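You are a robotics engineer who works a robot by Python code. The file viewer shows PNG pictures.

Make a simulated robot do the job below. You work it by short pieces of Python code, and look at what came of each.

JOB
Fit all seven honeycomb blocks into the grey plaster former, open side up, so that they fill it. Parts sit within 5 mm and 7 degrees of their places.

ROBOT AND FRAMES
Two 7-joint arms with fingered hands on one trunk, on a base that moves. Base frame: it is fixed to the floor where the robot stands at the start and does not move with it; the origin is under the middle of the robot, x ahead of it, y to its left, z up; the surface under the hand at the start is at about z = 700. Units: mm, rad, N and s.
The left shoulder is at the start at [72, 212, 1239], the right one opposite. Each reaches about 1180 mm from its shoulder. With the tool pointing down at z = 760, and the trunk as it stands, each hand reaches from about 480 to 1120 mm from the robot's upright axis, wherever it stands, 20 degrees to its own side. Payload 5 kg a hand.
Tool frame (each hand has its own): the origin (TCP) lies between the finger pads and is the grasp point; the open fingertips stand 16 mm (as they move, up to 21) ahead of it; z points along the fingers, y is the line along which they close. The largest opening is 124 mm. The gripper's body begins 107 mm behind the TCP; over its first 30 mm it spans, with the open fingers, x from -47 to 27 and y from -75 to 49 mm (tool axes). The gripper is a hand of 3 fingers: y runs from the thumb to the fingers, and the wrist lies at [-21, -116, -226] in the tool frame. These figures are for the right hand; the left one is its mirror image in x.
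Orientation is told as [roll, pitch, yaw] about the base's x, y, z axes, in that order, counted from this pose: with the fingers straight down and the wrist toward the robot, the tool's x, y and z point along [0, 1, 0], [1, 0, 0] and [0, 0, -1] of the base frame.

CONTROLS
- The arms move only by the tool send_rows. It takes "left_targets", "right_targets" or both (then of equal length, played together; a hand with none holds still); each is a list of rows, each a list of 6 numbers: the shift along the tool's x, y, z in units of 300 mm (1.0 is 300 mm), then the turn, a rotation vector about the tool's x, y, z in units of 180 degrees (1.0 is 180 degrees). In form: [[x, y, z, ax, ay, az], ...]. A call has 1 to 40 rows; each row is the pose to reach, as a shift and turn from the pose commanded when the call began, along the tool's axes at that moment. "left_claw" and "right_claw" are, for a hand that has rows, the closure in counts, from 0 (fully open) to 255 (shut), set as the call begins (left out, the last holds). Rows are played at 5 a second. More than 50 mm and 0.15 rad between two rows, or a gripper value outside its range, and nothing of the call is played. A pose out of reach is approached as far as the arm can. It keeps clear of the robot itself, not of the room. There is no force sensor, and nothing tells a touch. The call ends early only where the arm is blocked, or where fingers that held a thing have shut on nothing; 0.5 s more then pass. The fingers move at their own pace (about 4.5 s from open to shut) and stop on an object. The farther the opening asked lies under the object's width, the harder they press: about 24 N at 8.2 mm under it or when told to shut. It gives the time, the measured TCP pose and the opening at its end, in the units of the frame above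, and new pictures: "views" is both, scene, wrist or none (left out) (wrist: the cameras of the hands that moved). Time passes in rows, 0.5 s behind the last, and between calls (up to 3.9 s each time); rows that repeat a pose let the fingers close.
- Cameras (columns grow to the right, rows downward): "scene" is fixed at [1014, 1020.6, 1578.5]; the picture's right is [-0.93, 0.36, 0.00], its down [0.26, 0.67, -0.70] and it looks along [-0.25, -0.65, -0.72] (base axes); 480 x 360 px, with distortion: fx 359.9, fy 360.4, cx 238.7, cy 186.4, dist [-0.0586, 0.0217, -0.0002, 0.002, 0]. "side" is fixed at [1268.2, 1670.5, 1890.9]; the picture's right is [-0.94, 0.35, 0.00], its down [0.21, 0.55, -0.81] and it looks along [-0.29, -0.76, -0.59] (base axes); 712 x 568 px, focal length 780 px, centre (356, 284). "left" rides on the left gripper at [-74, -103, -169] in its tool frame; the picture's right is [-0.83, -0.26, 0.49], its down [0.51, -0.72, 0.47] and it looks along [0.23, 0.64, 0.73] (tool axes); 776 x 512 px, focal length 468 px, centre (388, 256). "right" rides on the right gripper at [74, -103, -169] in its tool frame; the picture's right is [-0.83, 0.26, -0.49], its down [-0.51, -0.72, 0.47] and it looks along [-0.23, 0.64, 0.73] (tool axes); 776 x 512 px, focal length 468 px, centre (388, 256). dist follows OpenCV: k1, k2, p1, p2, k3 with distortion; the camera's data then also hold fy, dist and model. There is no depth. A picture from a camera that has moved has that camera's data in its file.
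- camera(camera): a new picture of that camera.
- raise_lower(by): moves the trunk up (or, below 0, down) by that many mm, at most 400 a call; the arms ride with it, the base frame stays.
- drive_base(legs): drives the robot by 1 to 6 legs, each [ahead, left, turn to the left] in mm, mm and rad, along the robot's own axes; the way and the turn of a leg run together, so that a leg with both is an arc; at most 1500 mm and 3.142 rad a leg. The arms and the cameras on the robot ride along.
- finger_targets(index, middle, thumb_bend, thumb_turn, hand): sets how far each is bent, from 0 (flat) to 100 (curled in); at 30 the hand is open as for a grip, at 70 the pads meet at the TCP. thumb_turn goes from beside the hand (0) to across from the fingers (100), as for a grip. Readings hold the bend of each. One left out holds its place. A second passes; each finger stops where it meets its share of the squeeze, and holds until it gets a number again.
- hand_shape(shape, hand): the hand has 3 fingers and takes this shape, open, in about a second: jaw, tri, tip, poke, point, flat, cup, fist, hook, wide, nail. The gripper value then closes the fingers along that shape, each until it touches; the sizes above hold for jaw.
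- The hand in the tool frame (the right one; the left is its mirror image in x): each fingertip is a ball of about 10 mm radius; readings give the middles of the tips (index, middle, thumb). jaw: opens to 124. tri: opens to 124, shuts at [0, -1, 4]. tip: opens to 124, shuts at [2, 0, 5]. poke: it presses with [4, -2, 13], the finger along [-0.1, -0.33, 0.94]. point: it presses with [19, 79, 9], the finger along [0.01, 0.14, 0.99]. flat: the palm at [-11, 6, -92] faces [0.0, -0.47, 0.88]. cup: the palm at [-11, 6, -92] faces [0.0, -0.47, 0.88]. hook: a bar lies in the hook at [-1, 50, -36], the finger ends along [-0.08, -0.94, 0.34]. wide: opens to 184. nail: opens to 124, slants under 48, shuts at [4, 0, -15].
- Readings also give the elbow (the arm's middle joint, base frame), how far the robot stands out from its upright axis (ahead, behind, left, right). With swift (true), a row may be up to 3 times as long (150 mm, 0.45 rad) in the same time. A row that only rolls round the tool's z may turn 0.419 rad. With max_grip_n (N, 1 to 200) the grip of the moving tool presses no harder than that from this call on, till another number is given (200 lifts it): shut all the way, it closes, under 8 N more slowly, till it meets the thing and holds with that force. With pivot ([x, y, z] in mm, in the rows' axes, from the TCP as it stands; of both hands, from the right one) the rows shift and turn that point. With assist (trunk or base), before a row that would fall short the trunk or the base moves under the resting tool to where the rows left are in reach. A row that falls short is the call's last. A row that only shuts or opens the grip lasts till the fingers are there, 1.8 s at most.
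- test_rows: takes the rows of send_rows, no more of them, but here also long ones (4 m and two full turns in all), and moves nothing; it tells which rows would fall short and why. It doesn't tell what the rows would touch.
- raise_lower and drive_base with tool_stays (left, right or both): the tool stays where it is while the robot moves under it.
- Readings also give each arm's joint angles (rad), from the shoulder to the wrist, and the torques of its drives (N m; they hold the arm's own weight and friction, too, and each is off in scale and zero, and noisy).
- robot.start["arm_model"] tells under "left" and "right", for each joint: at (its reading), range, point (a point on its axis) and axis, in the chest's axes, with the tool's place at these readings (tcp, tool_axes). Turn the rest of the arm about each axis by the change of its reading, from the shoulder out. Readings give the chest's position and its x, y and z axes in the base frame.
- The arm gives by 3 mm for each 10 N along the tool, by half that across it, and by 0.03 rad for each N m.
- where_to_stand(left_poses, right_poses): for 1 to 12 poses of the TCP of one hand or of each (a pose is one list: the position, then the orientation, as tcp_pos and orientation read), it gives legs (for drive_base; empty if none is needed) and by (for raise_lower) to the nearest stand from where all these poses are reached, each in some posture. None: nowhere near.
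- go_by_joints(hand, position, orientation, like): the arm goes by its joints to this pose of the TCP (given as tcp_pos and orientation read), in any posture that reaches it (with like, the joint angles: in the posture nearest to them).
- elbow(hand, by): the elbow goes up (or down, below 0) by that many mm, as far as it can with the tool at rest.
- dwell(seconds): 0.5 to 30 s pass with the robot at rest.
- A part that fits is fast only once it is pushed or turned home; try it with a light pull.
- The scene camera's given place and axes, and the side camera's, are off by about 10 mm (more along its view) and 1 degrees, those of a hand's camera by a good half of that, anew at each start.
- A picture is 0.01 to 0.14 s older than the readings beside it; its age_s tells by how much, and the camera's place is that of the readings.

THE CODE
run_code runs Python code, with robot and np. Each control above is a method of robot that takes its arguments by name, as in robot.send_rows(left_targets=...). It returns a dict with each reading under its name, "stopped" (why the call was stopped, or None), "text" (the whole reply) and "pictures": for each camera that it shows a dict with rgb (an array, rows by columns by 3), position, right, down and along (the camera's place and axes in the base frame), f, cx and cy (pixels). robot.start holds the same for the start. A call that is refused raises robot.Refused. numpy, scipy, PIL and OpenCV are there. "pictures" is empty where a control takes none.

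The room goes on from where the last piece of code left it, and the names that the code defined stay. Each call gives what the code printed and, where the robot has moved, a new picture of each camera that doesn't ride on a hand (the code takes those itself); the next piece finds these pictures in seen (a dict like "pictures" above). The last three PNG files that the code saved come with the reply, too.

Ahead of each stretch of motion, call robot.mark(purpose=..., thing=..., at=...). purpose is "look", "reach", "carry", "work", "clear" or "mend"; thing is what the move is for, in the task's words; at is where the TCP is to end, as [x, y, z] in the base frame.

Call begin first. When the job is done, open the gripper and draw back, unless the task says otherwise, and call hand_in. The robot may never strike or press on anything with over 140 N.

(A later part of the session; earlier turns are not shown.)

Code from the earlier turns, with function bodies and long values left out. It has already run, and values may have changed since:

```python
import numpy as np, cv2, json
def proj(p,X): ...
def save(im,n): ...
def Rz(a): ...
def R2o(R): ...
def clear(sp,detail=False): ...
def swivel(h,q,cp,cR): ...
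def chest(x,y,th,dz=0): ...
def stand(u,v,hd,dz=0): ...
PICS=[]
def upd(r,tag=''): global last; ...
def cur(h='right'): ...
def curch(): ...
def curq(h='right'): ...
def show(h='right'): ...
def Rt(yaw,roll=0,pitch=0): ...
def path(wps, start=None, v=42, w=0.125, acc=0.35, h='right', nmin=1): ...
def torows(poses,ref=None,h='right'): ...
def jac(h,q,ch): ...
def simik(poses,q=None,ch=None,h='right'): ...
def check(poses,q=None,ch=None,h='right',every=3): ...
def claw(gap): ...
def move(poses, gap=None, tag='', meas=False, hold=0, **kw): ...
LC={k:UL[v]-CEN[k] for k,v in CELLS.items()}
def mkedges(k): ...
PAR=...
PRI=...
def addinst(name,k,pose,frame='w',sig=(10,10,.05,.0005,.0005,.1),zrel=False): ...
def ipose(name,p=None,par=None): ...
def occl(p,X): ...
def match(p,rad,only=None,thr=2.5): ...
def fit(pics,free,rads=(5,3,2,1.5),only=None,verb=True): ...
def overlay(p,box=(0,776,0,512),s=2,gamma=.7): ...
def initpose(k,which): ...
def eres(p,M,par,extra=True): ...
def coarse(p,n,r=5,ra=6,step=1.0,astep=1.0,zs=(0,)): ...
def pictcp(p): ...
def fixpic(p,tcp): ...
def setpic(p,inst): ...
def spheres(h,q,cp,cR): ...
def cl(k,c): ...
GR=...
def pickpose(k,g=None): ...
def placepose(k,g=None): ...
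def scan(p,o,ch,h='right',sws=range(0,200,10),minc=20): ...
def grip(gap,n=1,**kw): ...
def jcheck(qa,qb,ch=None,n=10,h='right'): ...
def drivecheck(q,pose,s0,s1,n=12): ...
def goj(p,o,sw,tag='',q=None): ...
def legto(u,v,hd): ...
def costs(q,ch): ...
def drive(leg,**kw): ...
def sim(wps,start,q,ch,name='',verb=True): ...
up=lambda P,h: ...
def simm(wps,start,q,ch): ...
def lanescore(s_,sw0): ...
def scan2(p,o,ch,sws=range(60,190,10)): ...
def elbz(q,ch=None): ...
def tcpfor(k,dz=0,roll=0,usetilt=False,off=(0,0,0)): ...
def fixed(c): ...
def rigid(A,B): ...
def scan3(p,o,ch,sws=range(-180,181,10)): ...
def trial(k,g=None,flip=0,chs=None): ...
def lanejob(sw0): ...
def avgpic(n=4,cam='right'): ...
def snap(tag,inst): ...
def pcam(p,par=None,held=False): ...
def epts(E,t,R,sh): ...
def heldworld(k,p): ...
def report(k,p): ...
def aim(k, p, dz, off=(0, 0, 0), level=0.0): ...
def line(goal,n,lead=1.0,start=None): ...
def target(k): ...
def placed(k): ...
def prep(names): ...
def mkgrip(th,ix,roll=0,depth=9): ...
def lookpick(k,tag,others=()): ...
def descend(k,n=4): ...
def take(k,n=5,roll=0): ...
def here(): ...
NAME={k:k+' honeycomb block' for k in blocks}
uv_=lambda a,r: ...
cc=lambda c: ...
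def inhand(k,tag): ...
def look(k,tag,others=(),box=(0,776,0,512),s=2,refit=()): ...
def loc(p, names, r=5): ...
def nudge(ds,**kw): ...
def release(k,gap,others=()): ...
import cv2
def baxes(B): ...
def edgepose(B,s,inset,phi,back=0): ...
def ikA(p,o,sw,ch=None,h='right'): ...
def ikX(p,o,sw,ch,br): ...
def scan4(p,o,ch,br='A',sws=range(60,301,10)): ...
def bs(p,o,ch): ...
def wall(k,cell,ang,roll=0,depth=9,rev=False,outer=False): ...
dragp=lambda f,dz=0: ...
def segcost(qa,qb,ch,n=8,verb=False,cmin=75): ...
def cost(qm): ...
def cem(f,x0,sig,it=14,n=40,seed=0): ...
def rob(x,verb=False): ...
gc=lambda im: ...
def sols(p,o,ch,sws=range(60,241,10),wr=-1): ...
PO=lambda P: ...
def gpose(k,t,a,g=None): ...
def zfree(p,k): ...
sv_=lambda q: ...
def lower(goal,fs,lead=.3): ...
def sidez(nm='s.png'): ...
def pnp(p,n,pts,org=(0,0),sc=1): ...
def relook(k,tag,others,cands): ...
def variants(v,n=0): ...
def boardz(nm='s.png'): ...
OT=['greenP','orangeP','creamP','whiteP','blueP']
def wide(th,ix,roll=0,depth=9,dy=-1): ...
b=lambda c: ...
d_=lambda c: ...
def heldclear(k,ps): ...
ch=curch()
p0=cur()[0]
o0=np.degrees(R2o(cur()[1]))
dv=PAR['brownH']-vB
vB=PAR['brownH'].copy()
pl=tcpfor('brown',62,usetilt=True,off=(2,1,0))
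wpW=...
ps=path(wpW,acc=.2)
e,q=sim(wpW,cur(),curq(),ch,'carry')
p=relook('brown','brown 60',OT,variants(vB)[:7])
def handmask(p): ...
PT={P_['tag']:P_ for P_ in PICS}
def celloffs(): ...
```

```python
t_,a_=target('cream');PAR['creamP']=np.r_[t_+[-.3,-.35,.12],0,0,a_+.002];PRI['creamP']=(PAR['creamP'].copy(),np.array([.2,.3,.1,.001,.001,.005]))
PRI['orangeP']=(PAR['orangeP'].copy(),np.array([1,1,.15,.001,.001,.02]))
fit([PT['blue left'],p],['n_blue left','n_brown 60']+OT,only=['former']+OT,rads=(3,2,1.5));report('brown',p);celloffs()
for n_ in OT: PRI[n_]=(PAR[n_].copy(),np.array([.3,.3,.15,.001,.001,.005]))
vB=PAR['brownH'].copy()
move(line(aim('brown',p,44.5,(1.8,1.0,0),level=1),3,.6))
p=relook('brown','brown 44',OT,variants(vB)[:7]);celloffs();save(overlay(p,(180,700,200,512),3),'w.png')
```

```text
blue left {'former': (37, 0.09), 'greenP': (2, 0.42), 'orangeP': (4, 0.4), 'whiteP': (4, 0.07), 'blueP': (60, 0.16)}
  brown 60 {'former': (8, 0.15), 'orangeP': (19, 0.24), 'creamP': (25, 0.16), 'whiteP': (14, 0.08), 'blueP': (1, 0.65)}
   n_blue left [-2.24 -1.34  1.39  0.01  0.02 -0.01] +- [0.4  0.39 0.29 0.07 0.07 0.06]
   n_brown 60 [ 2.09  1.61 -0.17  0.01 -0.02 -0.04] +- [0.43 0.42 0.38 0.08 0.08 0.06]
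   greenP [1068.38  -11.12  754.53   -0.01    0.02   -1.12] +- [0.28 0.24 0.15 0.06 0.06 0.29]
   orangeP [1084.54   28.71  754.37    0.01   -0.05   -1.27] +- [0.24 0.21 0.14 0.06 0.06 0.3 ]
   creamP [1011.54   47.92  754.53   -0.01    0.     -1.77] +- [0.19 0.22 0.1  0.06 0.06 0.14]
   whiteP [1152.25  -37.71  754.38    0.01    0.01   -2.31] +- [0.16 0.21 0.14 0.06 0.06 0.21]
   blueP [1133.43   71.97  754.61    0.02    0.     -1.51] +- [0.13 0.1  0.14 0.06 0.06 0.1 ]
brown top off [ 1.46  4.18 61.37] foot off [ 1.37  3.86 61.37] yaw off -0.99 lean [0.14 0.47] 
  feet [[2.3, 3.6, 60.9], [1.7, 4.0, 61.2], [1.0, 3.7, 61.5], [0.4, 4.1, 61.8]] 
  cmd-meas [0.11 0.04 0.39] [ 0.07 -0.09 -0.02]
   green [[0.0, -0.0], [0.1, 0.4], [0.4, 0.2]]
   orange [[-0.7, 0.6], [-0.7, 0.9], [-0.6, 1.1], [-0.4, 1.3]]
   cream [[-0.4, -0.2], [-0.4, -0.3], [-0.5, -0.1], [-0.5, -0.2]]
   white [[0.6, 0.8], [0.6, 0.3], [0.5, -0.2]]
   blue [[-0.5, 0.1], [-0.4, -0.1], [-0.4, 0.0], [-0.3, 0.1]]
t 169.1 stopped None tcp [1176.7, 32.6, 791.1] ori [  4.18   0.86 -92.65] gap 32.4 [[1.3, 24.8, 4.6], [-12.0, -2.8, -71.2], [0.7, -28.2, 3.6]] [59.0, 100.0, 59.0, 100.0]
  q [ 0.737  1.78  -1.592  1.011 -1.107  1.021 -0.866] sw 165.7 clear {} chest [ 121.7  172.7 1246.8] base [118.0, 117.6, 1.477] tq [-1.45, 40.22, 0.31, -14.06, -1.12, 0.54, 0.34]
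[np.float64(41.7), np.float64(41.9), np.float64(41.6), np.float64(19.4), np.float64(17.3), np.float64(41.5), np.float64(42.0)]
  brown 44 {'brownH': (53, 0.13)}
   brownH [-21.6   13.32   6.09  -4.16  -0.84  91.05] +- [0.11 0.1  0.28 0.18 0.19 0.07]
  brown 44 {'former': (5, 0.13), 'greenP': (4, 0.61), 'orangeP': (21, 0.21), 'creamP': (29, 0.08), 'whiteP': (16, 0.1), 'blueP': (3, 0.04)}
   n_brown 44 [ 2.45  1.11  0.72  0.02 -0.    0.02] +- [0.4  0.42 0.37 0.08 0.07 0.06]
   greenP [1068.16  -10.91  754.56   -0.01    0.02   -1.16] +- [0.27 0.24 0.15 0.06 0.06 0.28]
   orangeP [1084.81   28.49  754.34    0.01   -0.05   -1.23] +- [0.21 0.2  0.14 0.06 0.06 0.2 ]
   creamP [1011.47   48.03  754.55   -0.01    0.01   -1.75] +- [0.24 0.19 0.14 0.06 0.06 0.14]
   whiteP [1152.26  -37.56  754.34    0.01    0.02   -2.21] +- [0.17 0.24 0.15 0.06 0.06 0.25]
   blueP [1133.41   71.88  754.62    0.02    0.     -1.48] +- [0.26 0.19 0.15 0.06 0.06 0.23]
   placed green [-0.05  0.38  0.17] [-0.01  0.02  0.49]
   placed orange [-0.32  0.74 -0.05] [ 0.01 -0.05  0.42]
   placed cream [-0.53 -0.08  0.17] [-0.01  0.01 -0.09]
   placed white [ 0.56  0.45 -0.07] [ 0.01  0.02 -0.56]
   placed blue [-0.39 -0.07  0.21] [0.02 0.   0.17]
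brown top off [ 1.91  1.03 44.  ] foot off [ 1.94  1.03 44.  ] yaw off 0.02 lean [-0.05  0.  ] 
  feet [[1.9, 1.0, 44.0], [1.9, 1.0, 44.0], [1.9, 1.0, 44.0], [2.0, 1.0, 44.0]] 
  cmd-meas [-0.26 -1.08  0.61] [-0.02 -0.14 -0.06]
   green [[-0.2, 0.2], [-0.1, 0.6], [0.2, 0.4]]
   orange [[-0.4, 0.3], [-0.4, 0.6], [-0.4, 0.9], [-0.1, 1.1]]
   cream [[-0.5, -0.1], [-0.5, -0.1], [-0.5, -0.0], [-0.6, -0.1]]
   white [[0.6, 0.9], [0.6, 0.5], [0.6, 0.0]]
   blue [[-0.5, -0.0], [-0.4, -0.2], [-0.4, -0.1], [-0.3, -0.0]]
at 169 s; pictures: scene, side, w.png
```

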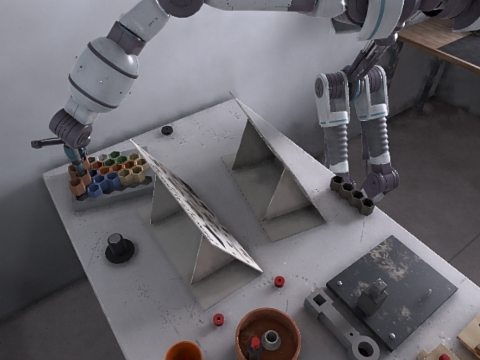

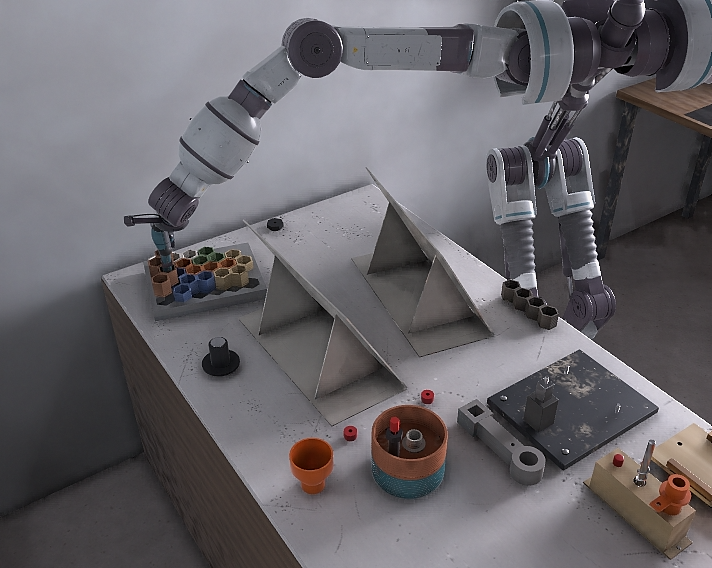

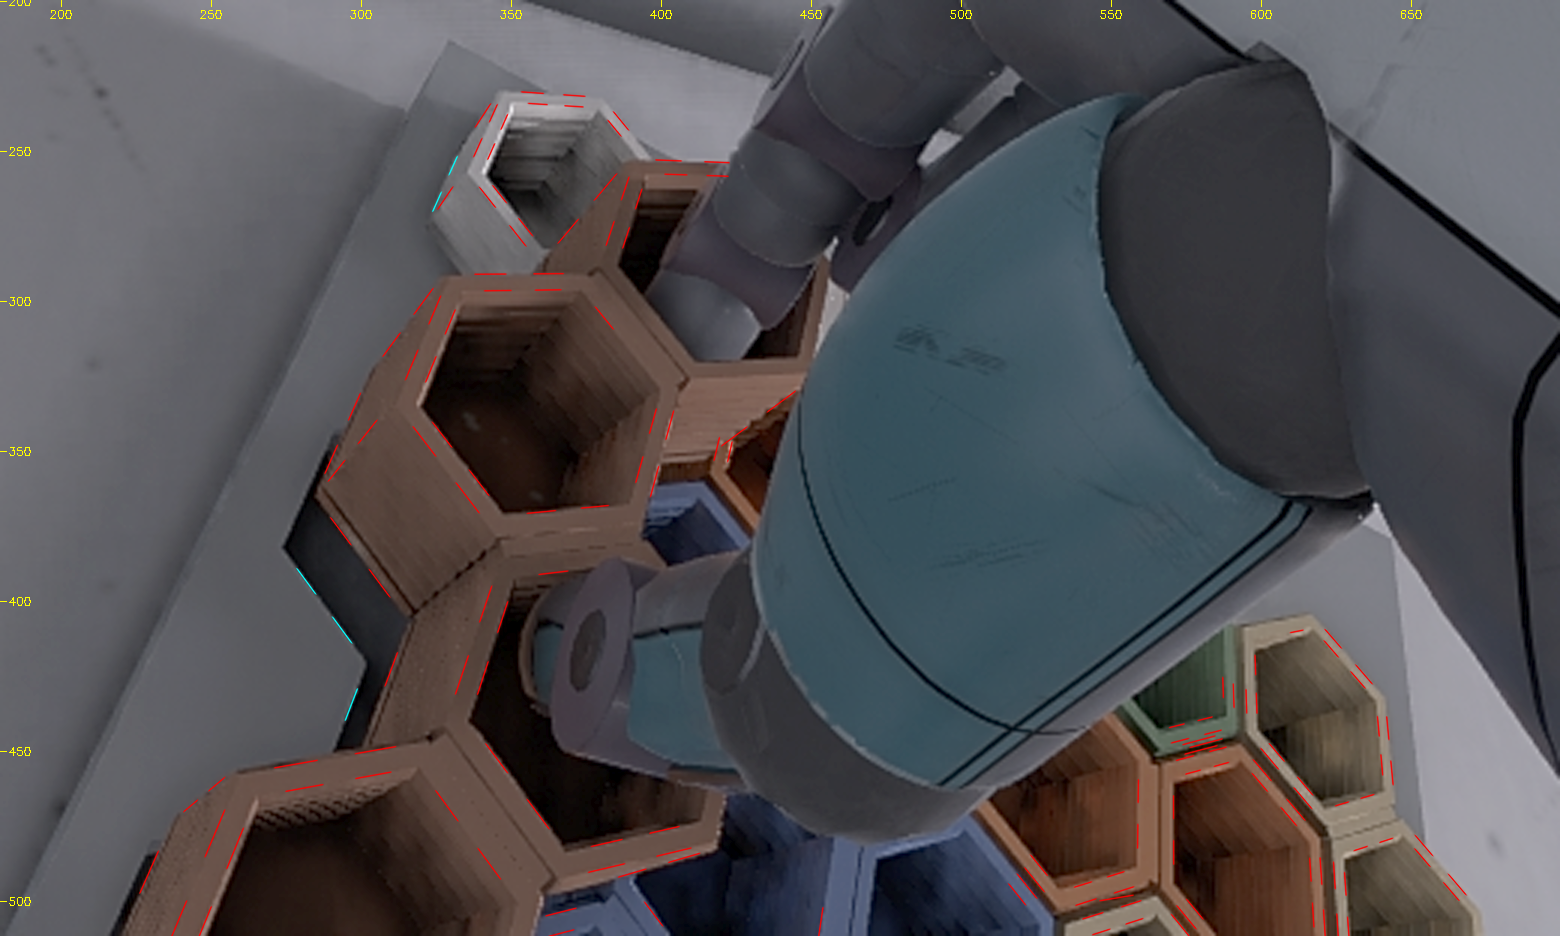

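```python
vB=PAR['brownH'].copy()
ps=[aim('brown',p,dz,o_) for dz,o_ in((41,(1.9,1.0,0)),(34,(1.7,.9,0)),(26,(.2,.1,0)),(21,(-.7,-.4,0)))];move(ps)
p=relook('brown','brown 21',OT,variants(vB)[:7]);save(overlay(p,(180,700,200,512),3),'w.png')
```

```text
t 170.4 stopped None tcp [1173.8, 30.0, 770.2] ori [  4.24   0.86 -92.65] gap 32.4 [[1.3, 24.8, 4.6], [-12.0, -2.8, -71.2], [-0.4, -27.8, 3.2]] [59.0, 100.0, 59.0, 100.0]
  q [ 0.728  1.747 -1.606  0.991 -1.094  0.997 -0.859] sw 167.0 clear {'b2': (80, 13)} chest [ 121.7  172.7 1246.8] base [118.1, 117.6, 1.477] tq [-0.93, 39.56, 0.51, -13.98, -1.16, 0.75, 0.27]
[np.float64(42.4), np.float64(42.4), np.float64(42.1), np.float64(19.7), np.float64(15.3), np.float64(41.9), np.float64(42.6)]
  brown 21 {'brownH': (53, 0.14)}
   brownH [-21.64  13.02   6.14  -3.97  -0.67  91.4 ] +- [0.11 0.1  0.28 0.18 0.18 0.07]
  brown 21 {'former': (8, 0.22), 'greenP': (5, 0.32), 'orangeP': (25, 0.16), 'creamP': (26, 0.15), 'whiteP': (19, 0.13), 'blueP': (8, 0.07)}
   n_brown 21 [ 1.36  2.61  1.48  0.03 -0.04 -0.02] +- [0.35 0.35 0.31 0.08 0.07 0.05]
   greenP [1067.93  -10.72  754.59   -0.01    0.02   -1.17] +- [0.24 0.22 0.14 0.06 0.06 0.27]
   orangeP [1084.84   28.4   754.33    0.01   -0.06   -1.21] +- [0.19 0.18 0.14 0.06 0.06 0.19]
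   creamP [1011.62   47.9   754.52   -0.      0.01   -1.65] +- [0.22 0.19 0.14 0.06 0.06 0.12]
   whiteP [1151.94  -37.71  754.39    0.01    0.01   -2.2 ] +- [0.15 0.24 0.14 0.06 0.06 0.24]
   blueP [1133.44   71.84  754.62    0.02    0.     -1.5 ] +- [0.22 0.16 0.14 0.06 0.06 0.22]
   placed green [-0.27  0.56  0.2 ] [-0.01  0.02  0.48]
   placed orange [-0.29  0.64 -0.06] [ 0.01 -0.06  0.44]
   placed cream [-0.38 -0.21  0.15] [-0.    0.01  0.01]
   placed white [ 0.25  0.3  -0.02] [ 0.01  0.01 -0.55]
   placed blue [-0.37 -0.11  0.21] [0.02 0.   0.15]
brown top off [-1.08 -0.62 21.34] foot off [-0.88 -0.5  21.34] yaw off 0.43 lean [-0.3  -0.18] 
  feet [[-1.3, -0.4, 21.6], [-1.0, -0.6, 21.3], [-0.7, -0.4, 21.3], [-0.5, -0.6, 21.1]] 
  cmd-meas [-0.    0.1  -1.49] [-0.02 -0.08 -0.08]
at 170 s; pictures: scene, side, w.png
```

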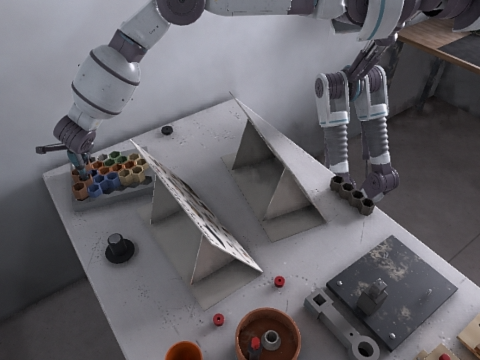

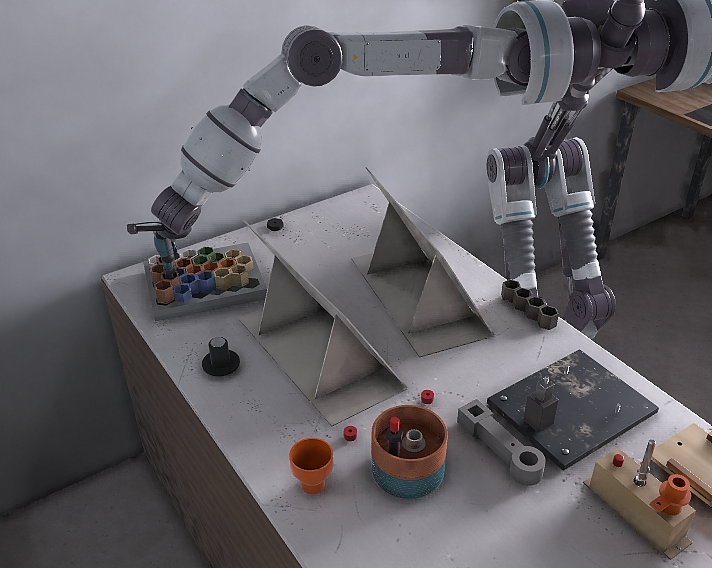

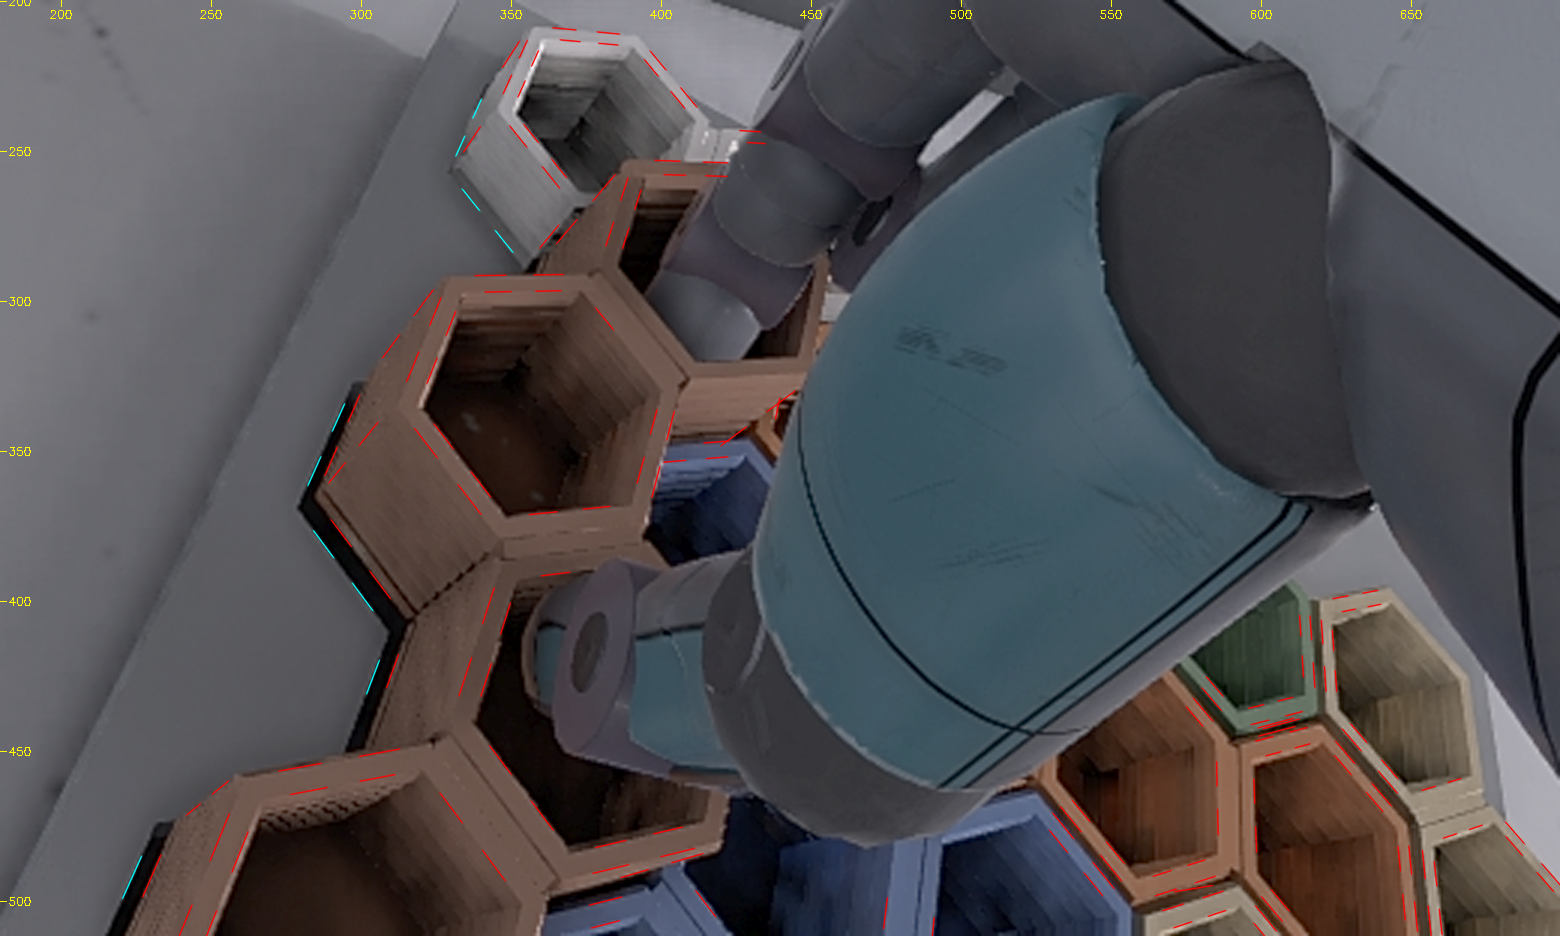

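```python
vB=PAR['brownH'].copy()
move(lower(aim('brown',p,11.5,(-.7,-.4,.1),level=.5),(.3,.7,1.0),.3))
p=relook('brown','brown 11',OT,variants(vB)[:7]);save(overlay(p,(180,700,200,512),3),'w.png')
```

```text
t 171.2 stopped None tcp [1173.6, 29.9, 758.1] ori [  4.18   0.8  -93.16] gap 32.4 [[1.3, 24.8, 4.6], [-12.0, -2.8, -71.2], [-0.4, -27.8, 3.2]] [59.0, 100.0, 59.0, 100.0]
  q [ 0.724  1.723 -1.609  0.967 -1.084  0.998 -0.859] sw 167.3 clear {'b2': (70, 13)} chest [ 121.6  172.7 1246.8] base [118.0, 117.6, 1.477] tq [-0.73, 40.5, 0.32, -13.59, -0.96, 0.54, 0.25]
[np.float64(33.3), np.float64(33.3), np.float64(33.3), np.float64(20.2), np.float64(17.2), np.float64(33.3), np.float64(33.2)]
  brown 11 {'brownH': (42, 0.16)}
   brownH [-21.7   12.94   6.26  -4.62  -0.64  91.66] +- [0.12 0.11 0.28 0.46 0.23 0.08]
  brown 11 {'former': (9, 0.14), 'greenP': (7, 0.19), 'orangeP': (27, 0.19), 'creamP': (15, 0.16), 'whiteP': (21, 0.18), 'blueP': (12, 0.07)}
   n_brown 11 [ 1.66  1.68 -0.09  0.03 -0.03 -0.03] +- [0.33 0.34 0.29 0.08 0.07 0.05]
   greenP [1067.88  -10.71  754.61   -0.01    0.02   -1.18] +- [0.22 0.22 0.14 0.06 0.06 0.27]
   orangeP [1084.86   28.4   754.34    0.01   -0.05   -1.22] +- [0.2  0.18 0.14 0.06 0.06 0.19]
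   creamP [1011.64   47.89  754.51   -0.      0.01   -1.72] +- [0.22 0.2  0.14 0.06 0.06 0.16]
   whiteP [1151.93  -37.69  754.38    0.01    0.01   -2.19] +- [0.14 0.23 0.14 0.06 0.06 0.24]
   blueP [1133.38   71.82  754.61    0.03   -0.     -1.51] +- [0.19 0.16 0.14 0.06 0.06 0.16]
   placed green [-0.33  0.57  0.22] [-0.01  0.02  0.48]
   placed orange [-0.28  0.64 -0.05] [ 0.01 -0.05  0.43]
   placed cream [-0.36 -0.22  0.13] [-0.    0.01 -0.06]
   placed white [ 0.24  0.33 -0.03] [ 0.01  0.01 -0.53]
   placed blue [-0.42 -0.14  0.2 ] [ 0.03 -0.    0.14]
brown top off [-0.71 -0.55 11.11] foot off [-0.99 -0.44 11.11] yaw off 0.19 lean [ 0.42 -0.17] 
  feet [[-1.2, -0.4, 11.2], [-1.1, -0.5, 11.2], [-0.9, -0.4, 11.0], [-0.8, -0.5, 11.0]] 
  cmd-meas [0.34 0.41 0.84] [-0.05  0.01  0.11]
at 171 s; pictures: scene, side, w.png
```

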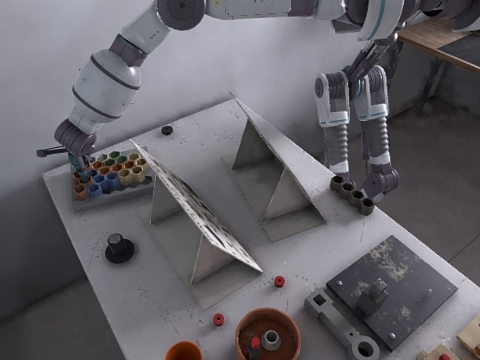

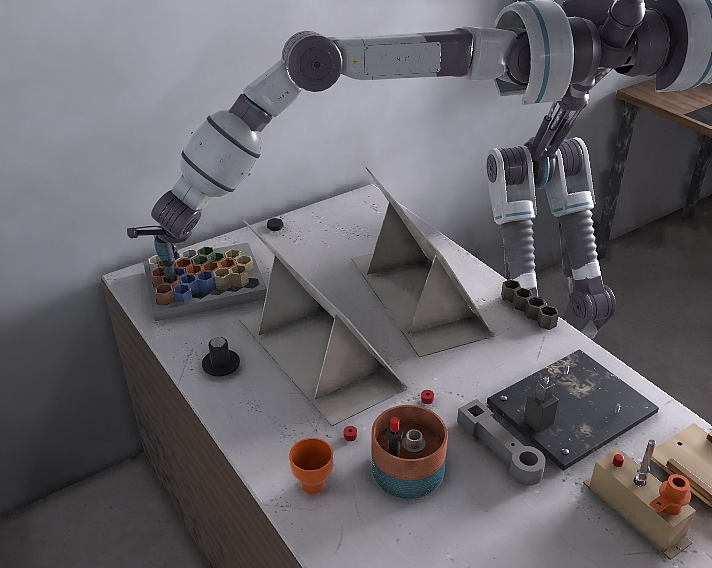

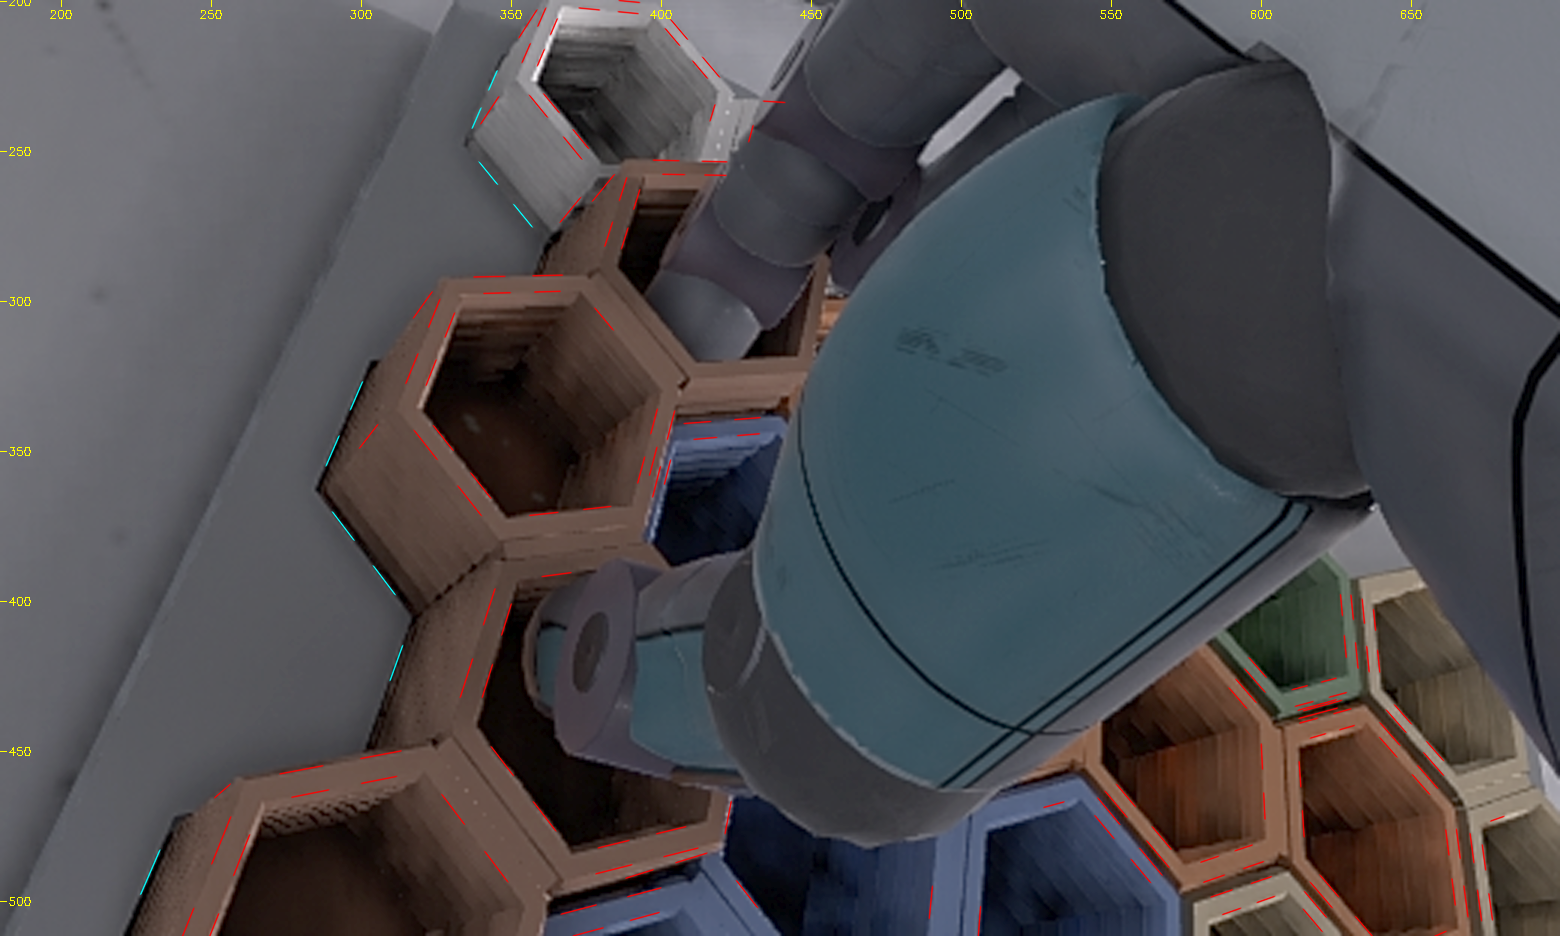

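```python
vB=PAR['brownH'].copy()
move(lower(aim('brown',p,-.7,(-.1,0,0)),(.35,.75,1.0),.6))
p=relook('brown','brown in',OT,variants(vB)[:7]);D=report('brown',p)
if np.abs(D[:,2]).max()<1.5:
    p=release('brown',47,OT);OT=OT+['brownP']
    nudge([(0,0,10),(0,0,35),(-3,2,62)])
    p=snap('brown left',['former']+OT);PRI['n_brown left']=(np.zeros(6),np.array([3,3,3,.0015,.0015,.0015]));loc(p,['former']+OT);celloffs()
save(overlay(p),'w.png')
```

```text
t 172.3 stopped None tcp [1176.0, 28.8, 746.5] ori [  4.3    0.8  -93.16] gap 32.4 [[1.3, 24.8, 4.6], [-12.0, -2.8, -71.2], [-0.4, -27.8, 3.2]] [59.0, 100.0, 59.0, 100.0]
  q [ 0.721  1.7   -1.614  0.941 -1.073  0.993 -0.866] sw 167.8 clear {'b2': (61, 13)} chest [ 121.   172.7 1247.1] base [118.0, 117.6, 1.477] tq [-0.45, 39.42, 0.04, -13.43, -1.15, 0.54, 0.29]
[np.float64(31.5), np.float64(31.5), np.float64(31.5), np.float64(15.8), np.float64(17.4), np.float64(31.6), np.float64(20.6)]
  brown in {'brownH': (42, 0.13)}
   brownH [-21.74  12.67   6.55  -4.66  -0.33  92.02] +- [0.12 0.11 0.29 0.49 0.27 0.08]
  brown in {'former': (3, 0.16), 'greenP': (7, 0.22), 'orangeP': (24, 0.22), 'creamP': (6, 0.13), 'whiteP': (24, 0.15), 'blueP': (15, 0.06)}
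   n_brown in [ 2.72  2.11 -1.27 -0.02 -0.01 -0.04] +- [0.35 0.38 0.32 0.08 0.07 0.06]
   greenP [1067.99  -10.73  754.58   -0.01    0.02   -1.18] +- [0.24 0.2  0.14 0.06 0.06 0.27]
   orangeP [1084.94   28.37  754.32    0.01   -0.06   -1.19] +- [0.21 0.18 0.14 0.06 0.06 0.2 ]
   creamP [1011.6    47.87  754.52   -0.01    0.     -1.85] +- [0.24 0.2  0.14 0.06 0.06 0.2 ]
   whiteP [1152.05  -37.74  754.41    0.01    0.01   -2.26] +- [0.17 0.24 0.14 0.06 0.06 0.25]
   blueP [1133.57   71.74  754.61    0.02   -0.     -1.57] +- [0.19 0.15 0.14 0.06 0.06 0.11]
   placed green [-0.22  0.55  0.19] [-0.01  0.02  0.47]
   placed orange [-0.2   0.62 -0.07] [ 0.01 -0.06  0.47]
   placed cream [-0.4  -0.24  0.14] [-0.01  0.   -0.19]
   placed white [ 0.36  0.27 -0.  ] [ 0.01  0.01 -0.6 ]
   placed blue [-0.24 -0.21  0.2 ] [ 0.02 -0.    0.08]
brown top off [ 0.37 -0.65  0.91] foot off [ 0.13 -0.3   0.92] yaw off 0.53 lean [ 0.36 -0.52] 
  feet [[-0.4, -0.2, 1.3], [-0.0, -0.4, 1.1], [0.3, -0.2, 0.7], [0.6, -0.4, 0.5]] 
  cmd-meas [-1.24  1.98  0.63] [-0.04  0.13 -0.08]
brown top off [ 0.37 -0.65  0.91] foot off [ 0.13 -0.3   0.92] yaw off 0.53 lean [ 0.36 -0.52] 
  feet [[-0.4, -0.2, 1.3], [-0.0, -0.4, 1.1], [0.3, -0.2, 0.7], [0.6, -0.4, 0.5]] 
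  cmd-meas [-1.24  1.98  0.63] [-0.04  0.13 -0.08]
t 173.7 stopped None tcp [1174.6, 29.8, 746.8] ori [  4.3    0.8  -93.16] gap 47.3 [[0.7, 34.2, 5.3], [-12.4, -3.6, -57.9], [-0.3, -35.0, 3.3]] [54.0, 94.0, 55.0, 100.0]
  q [ 0.719  1.698 -1.614  0.941 -1.073  0.991 -0.864] sw 167.9 clear {'b2': (60, 13)} chest [ 121.1  172.6 1247.1] base [118.0, 117.6, 1.477] tq [-0.06, 39.42, 0.29, -13.31, -0.89, 0.59, 0.28]
  brown rel {'brownP': (45, 0.17), 'former': (9, 0.22), 'greenP': (5, 0.37), 'orangeP': (22, 0.32), 'creamP': (5, 0.04), 'whiteP': (25, 0.1), 'blueP': (17, 0.06)}
   n_brown rel [ 1.3   1.85  0.35  0.05  0.   -0.06] +- [0.3  0.31 0.25 0.07 0.07 0.06]
   brownP [1185.8    51.42  754.54    0.06    0.01   -1.14] +- [0.12 0.18 0.24 0.1  0.11 0.1 ]
   greenP [1068.07  -10.76  754.56   -0.01    0.02   -1.19] +- [0.25 0.22 0.14 0.06 0.06 0.27]
   orangeP [1084.77   28.46  754.34    0.01   -0.06   -1.28] +- [0.22 0.19 0.14 0.06 0.06 0.22]
   creamP [1011.55   47.89  754.53   -0.01    0.     -1.8 ] +- [0.28 0.22 0.15 0.06 0.06 0.2 ]
   whiteP [1151.83  -37.65  754.39    0.01    0.01   -2.15] +- [0.14 0.22 0.14 0.06 0.06 0.23]
   blueP [1133.4    71.77  754.6     0.03   -0.     -1.56] +- [0.15 0.15 0.14 0.06 0.06 0.11]
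   placed brown [-0.1  -0.78  0.12] [0.06 0.01 0.52]
   placed green [-0.14  0.52  0.17] [-0.01  0.02  0.46]
   placed orange [-0.36  0.71 -0.05] [ 0.01 -0.06  0.38]
   placed cream [-0.44 -0.22  0.15] [-0.01  0.   -0.15]
   placed white [ 0.14  0.36 -0.02] [ 0.01  0.01 -0.5 ]
   placed blue [-0.4  -0.19  0.19] [ 0.03 -0.    0.09]
t 174.9 stopped None tcp [1172.0, 31.8, 808.4] ori [  4.3    0.8  -93.16] gap 47.1 [[0.7, 34.2, 5.3], [-12.3, -4.2, -56.9], [-0.3, -35.0, 3.3]] [54.0, 93.0, 55.0, 100.0]
  q [ 0.752  1.82  -1.587  1.054 -1.124  1.035 -0.846] sw 164.6 clear {} chest [ 121.8  172.8 1247. ] base [118.1, 117.6, 1.477] tq [-0.13, 38.07, 0.93, -13.52, -0.83, 0.66, 0.22]
  brown left {'former': (11, 0.27), 'orangeP': (23, 0.3), 'creamP': (24, 0.08), 'whiteP': (34, 0.14), 'blueP': (12, 0.1), 'brownP': (67, 0.16)}
   n_brown left [ 2.33  2.22 -0.4   0.03  0.02 -0.03] +- [0.38 0.39 0.26 0.07 0.07 0.06]
   greenP [1068.38  -11.12  754.53   -0.01    0.02   -1.12] +- [0.3  0.3  0.15 0.06 0.06 0.29]
   orangeP [1084.77   28.75  754.3     0.01   -0.06   -1.1 ] +- [0.17 0.2  0.14 0.06 0.06 0.19]
   creamP [1011.53   48.    754.52   -0.01    0.01   -1.82] +- [0.22 0.2  0.14 0.06 0.06 0.14]
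   whiteP [1151.75  -37.82  754.43    0.01    0.02   -2.05] +- [0.15 0.19 0.14 0.06 0.06 0.2 ]
   blueP [1133.32   71.87  754.63    0.02    0.     -1.59] +- [0.16 0.19 0.14 0.06 0.06 0.21]
   brownP [1185.78   51.47  754.6     0.07    0.02   -1.14] +- [0.13 0.16 0.18 0.06 0.06 0.1 ]
   placed green [0.17 0.16 0.14] [-0.01  0.02  0.53]
   placed orange [-0.36  1.   -0.1 ] [ 0.01 -0.06  0.56]
   placed cream [-0.47 -0.11  0.15] [-0.01  0.01 -0.17]
   placed white [0.05 0.19 0.02] [ 0.01  0.02 -0.39]
   placed blue [-0.49 -0.09  0.22] [0.02 0.   0.06]
   placed brown [-0.12 -0.74  0.18] [0.07 0.02 0.51]
   green [[0.0, -0.0], [0.1, 0.4], [0.4, 0.2]]
   orange [[-0.5, 0.4], [-0.5, 0.8], [-0.4, 1.3], [-0.1, 1.5]]
   cream [[-0.4, -0.1], [-0.4, -0.2], [-0.5, -0.0], [-0.6, -0.1]]
   white [[0.1, 0.5], [0.1, 0.2], [0.0, -0.1]]
   blue [[-0.5, -0.1], [-0.5, -0.1], [-0.5, -0.1], [-0.4, -0.1]]
   brown [[-0.6, -0.6], [-0.3, -0.8], [0.0, -0.6], [0.4, -0.8]]
at 175 s; pictures: scene, side, w.png
```

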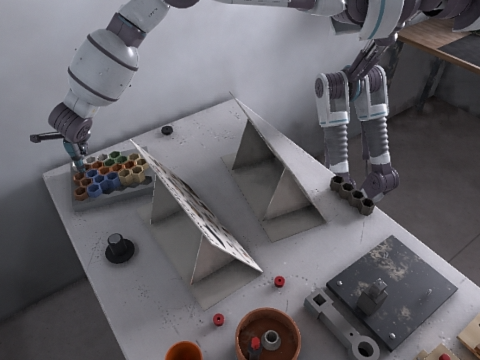

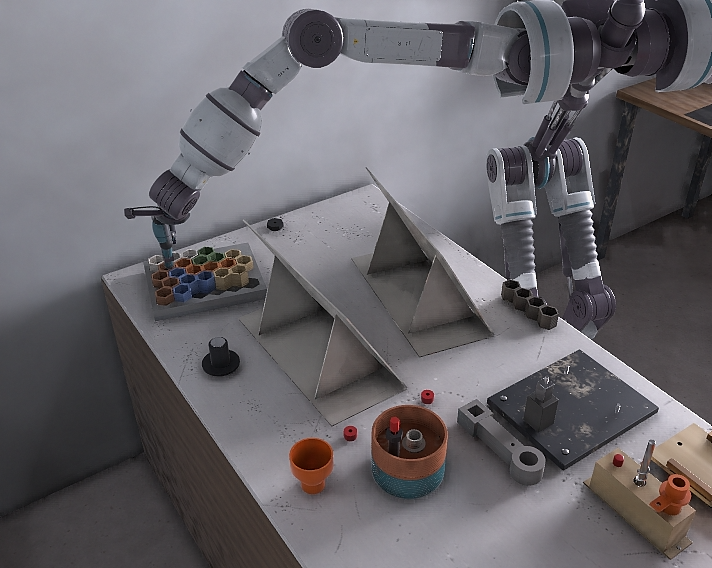

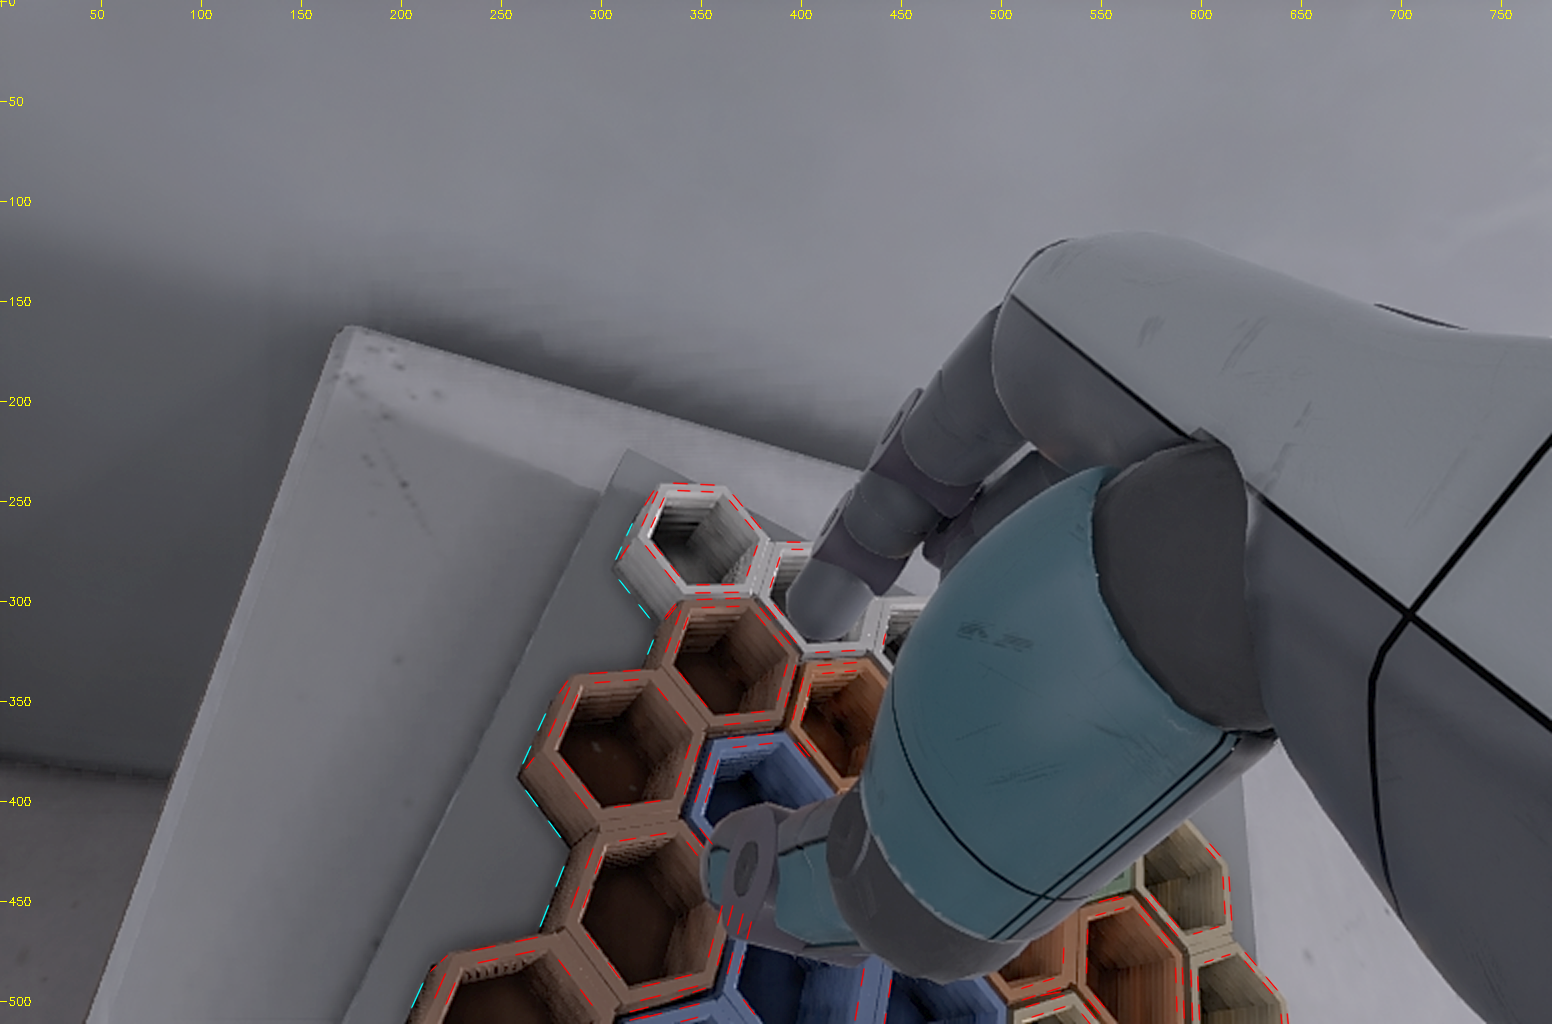

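```python
ch=curch();PRI['brownP']=(PAR['brownP'].copy(),np.array([.3,.3,.15,.001,.001,.005]))
for r_ in(9,12,15):
    g=wide(d_(0)+uv_(0,6.85),d_(2)+uv_(180,6.85),r_,dy=-1.5)
    for s in sorted(sols(*pickpose('dark',g),ch,range(95,125,5),1),key=lambda s:s[1]): print(r_,'pick',s[1],s[2].round(2),round(s[3][0]),s[3][1:],round(s[4],2))
    for wr in(-1,1):
        for s in sorted(sols(*placepose('dark',g),ch,(140,170,200),wr),key=lambda s:s[1]): print(r_,'place',s[1],s[2].round(2),round(s[3][0]),s[3][1:],round(s[4],2),sv_(s[2])[-1])
GR['dark']=wide(d_(0)+uv_(0,6.85),d_(2)+uv_(180,6.85),12,dy=-1.5);pk=pickpose('dark');hv=(pk[0]+[0,10,60],pk[1]);print(pk)
wpD=[(np.array([1150,70,930]),[2,0,-93]),(np.array([1040,260,1045]),[0,0,-90]),(np.array([780,520,1045]),[0,0,-85]),(np.array([520,570,990]),[6,0,-80]),(hv[0]+[25,45,60],hv[1]),hv]
ps=path(wpD);q=check(ps,every=2)
```

```text
9 pick 95 [ 1.66  0.87 -1.89  2.25 -1.63  1.66  1.2 ] 40 ('b1', 14) 0.27
9 pick 100 [ 1.76  0.84 -2.02  2.25 -1.6   1.58  1.2 ] 65 ('b1', 14) 0.27
9 pick 105 [ 1.86  0.8  -2.13  2.25 -1.57  1.5   1.21] 91 ('b1', 14) 0.27
9 pick 110 [ 1.95  0.76 -2.24  2.25 -1.54  1.42  1.2 ] 107 ('b1', 12) 0.27
9 pick 115 [ 2.03  0.71 -2.33  2.25 -1.5   1.33  1.2 ] 124 ('b1', 12) 0.23
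9 pick 115 [-1.12  2.43  0.81  2.25 -1.5   1.33  1.2 ] 124 ('b1', 12) 0.04
9 pick 120 [ 2.09  0.66 -2.42  2.25 -1.47  1.25  1.19] 131 ('table', 4) 0.15
9 pick 120 [-1.05  2.49  0.72  2.25 -1.47  1.25  1.19] 131 ('table', 4) 0.08
9 place 140 [ 1.66  2.21 -2.18  1.74  0.37 -0.42  2.18] 34 ('b2', 6) 0.36 0.183
9 place 200 [ 0.03  1.96 -1.43  1.74 -0.67 -0.61 -2.26] 34 ('b2', 6) 0.61 0.159
9 place 140 [ 1.66  2.21 -2.18  1.74 -2.77  0.42 -0.96] 34 ('b2', 6) 0.09 0.183
9 place 170 [ 1.    2.01 -1.97  1.74  2.83  0.4   0.12] 34 ('b2', 6) 0.03 0.139
9 place 200 [ 0.03  1.96 -1.43  1.74  2.48  0.61  0.88] 34 ('b2', 6) 0.39 0.159
12 pick 95 [ 1.66  0.84 -1.91  2.24 -1.64  1.68  1.25] 41 ('b1', 14) 0.27
12 pick 100 [ 1.77  0.81 -2.03  2.24 -1.61  1.6   1.26] 67 ('b1', 14) 0.27
12 pick 105 [ 1.86  0.77 -2.14  2.24 -1.58  1.52  1.26] 93 ('b1', 14) 0.27
12 pick 110 [ 1.94  0.73 -2.24  2.24 -1.54  1.44  1.26] 116 ('b1', 12) 0.27
12 pick 115 [ 2.02  0.68 -2.33  2.24 -1.51  1.36  1.26] 130 ('table', 4) 0.23
12 pick 115 [-1.12  2.46  0.81  2.24 -1.51  1.36  1.26] 130 ('table', 4) 0.03
12 pick 120 [ 2.09  0.62 -2.42  2.24 -1.48  1.28  1.25] 130 ('table', 4) 0.15
12 pick 120 [-1.06  2.52  0.72  2.24 -1.48  1.28  1.25] 130 ('table', 4) 0.05
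12 place 140 [ 1.68  2.22 -2.2   1.73  0.29 -0.37  2.27] 40 ('b2', 6) 0.34 0.188
12 place 170 [ 1.04  2.02 -2.02  1.73 -0.45 -0.41 -2.88] 40 ('b2', 6) 0.12 0.136
12 place 200 [ 0.07  1.94 -1.47  1.73 -0.72 -0.65 -2.19] 40 ('b2', 6) 0.62 0.165
12 place 140 [ 1.68  2.22 -2.2   1.73 -2.85  0.37 -0.87] 40 ('b2', 6) 0.01 0.188
12 place 170 [ 1.04  2.02 -2.02  1.73  2.7   0.41  0.26] 40 ('b2', 6) 0.17 0.136
12 place 200 [ 0.07  1.94 -1.47  1.73  2.42  0.65  0.95] 40 ('b2', 6) 0.45 0.165
15 pick 95 [ 1.67  0.81 -1.93  2.24 -1.65  1.7   1.31] 44 ('b1', 14) 0.28
15 pick 100 [ 1.77  0.78 -2.05  2.24 -1.62  1.62  1.31] 70 ('b1', 14) 0.28
15 pick 105 [ 1.86  0.74 -2.15  2.24 -1.58  1.54  1.32] 97 ('b1', 14) 0.28
15 pick 110 [ 1.94  0.7  -2.25  2.24 -1.55  1.46  1.31] 125 ('b1', 14) 0.28
15 pick 115 [ 2.01  0.65 -2.34  2.24 -1.52  1.38  1.31] 128 ('table', 4) 0.23
15 pick 115 [-1.13  2.49  0.8   2.24 -1.52  1.38  1.31] 128 ('table', 4) 0.02
15 pick 120 [ 2.08  0.59 -2.42  2.24 -1.48  1.3   1.31] 128 ('table', 4) 0.15
15 pick 120 [-1.06  2.55  0.72  2.24 -1.48  1.3   1.31] 128 ('table', 4) 0.02
15 place 140 [ 1.7   2.23 -2.22  1.72  0.19 -0.33  2.38] 46 ('b2', 6) 0.33 0.194
15 place 170 [ 1.08  2.02 -2.06  1.72 -0.58 -0.42 -2.74] 46 ('b2', 6) 0.26 0.132
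15 place 200 [ 0.11  1.93 -1.51  1.72 -0.78 -0.69 -2.13] 46 ('b2', 6) 0.64 0.171
15 place 170 [ 1.08  2.02 -2.06  1.72  2.57  0.42  0.4 ] 46 ('b2', 6) 0.3 0.132
15 place 200 [ 0.11  1.93 -1.51  1.72  2.36  0.69  1.01] 46 ('b2', 6) 0.5 0.171
(array([376.438, 433.826, 732.74 ]), array([ 12.   ,   0.   , -77.742]))
   1 [1166.   42.  863.] q [ 0.75  1.91 -1.52  1.12 -1.15  1.11 -0.86] sw 161 {} 
   3 [1148.   74.  936.] q [ 0.73  2.03 -1.41  1.22 -1.17  1.22 -0.85] sw 157 {} 
   5 [1118.  129.  990.] q [ 0.7   2.12 -1.26  1.33 -1.19  1.32 -0.8 ] sw 153 {} 
   7 [1082.  194. 1028.] q [ 0.65  2.17 -1.12  1.43 -1.18  1.41 -0.72] sw 149 {} 
   9 [1039.  262. 1045.] q [ 0.6   2.2  -0.96  1.53 -1.18  1.48 -0.62] sw 146 {} 
   11 [ 990.  328. 1045.] q [ 0.53  2.2  -0.8   1.61 -1.16  1.53 -0.49] sw 143 {} 
   13 [ 938.  393. 1045.] q [ 0.44  2.19 -0.62  1.67 -1.14  1.57 -0.37] sw 140 {} 
   15 [ 881.  454. 1045.] q [ 0.33  2.2  -0.43  1.72 -1.1   1.61 -0.24] sw 138 {} 
   17 [ 816.  504. 1045.] q [ 0.21  2.22 -0.25  1.78 -1.04  1.61 -0.12] sw 138 {} 
   19 [ 738.  533. 1043.] q [ 0.12  2.28 -0.12  1.88 -0.98  1.58  0.  ] sw 138 {} 
   21 [ 659.  552. 1031.] q [ 0.02  2.35  0.01  1.97 -0.92  1.51  0.15] sw 140 {} 
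   22 [ 619.  560. 1022.] q [-0.04  2.4   0.08  2.02 -0.9   1.47  0.22] sw 141 {'b1': (88, 6)} 
   23 [ 579.  566. 1011.] q [-0.09  2.46  0.15  2.05 -0.88  1.42  0.29] sw 143 {} 
   25 [503. 568. 981.] q [-0.22  2.57  0.27  2.12 -0.85  1.32  0.46] sw 145 {} 
   27 [449. 538. 926.] q [-0.39  2.57  0.43  2.21 -0.98  1.28  0.73] sw 139 {} 
   29 [409. 498. 866.] q [-0.6   2.57  0.56  2.27 -1.13  1.24  0.98] sw 133 {} 
   31 [381. 455. 807.] q [-0.81  2.57  0.64  2.3  -1.29  1.22  1.17] sw 127 {} 
   32 [376. 444. 793.] q [-0.86  2.57  0.65  2.31 -1.33  1.22  1.21] sw 126 {}
at 175 s; pictures: none, as the robot has not moved
```

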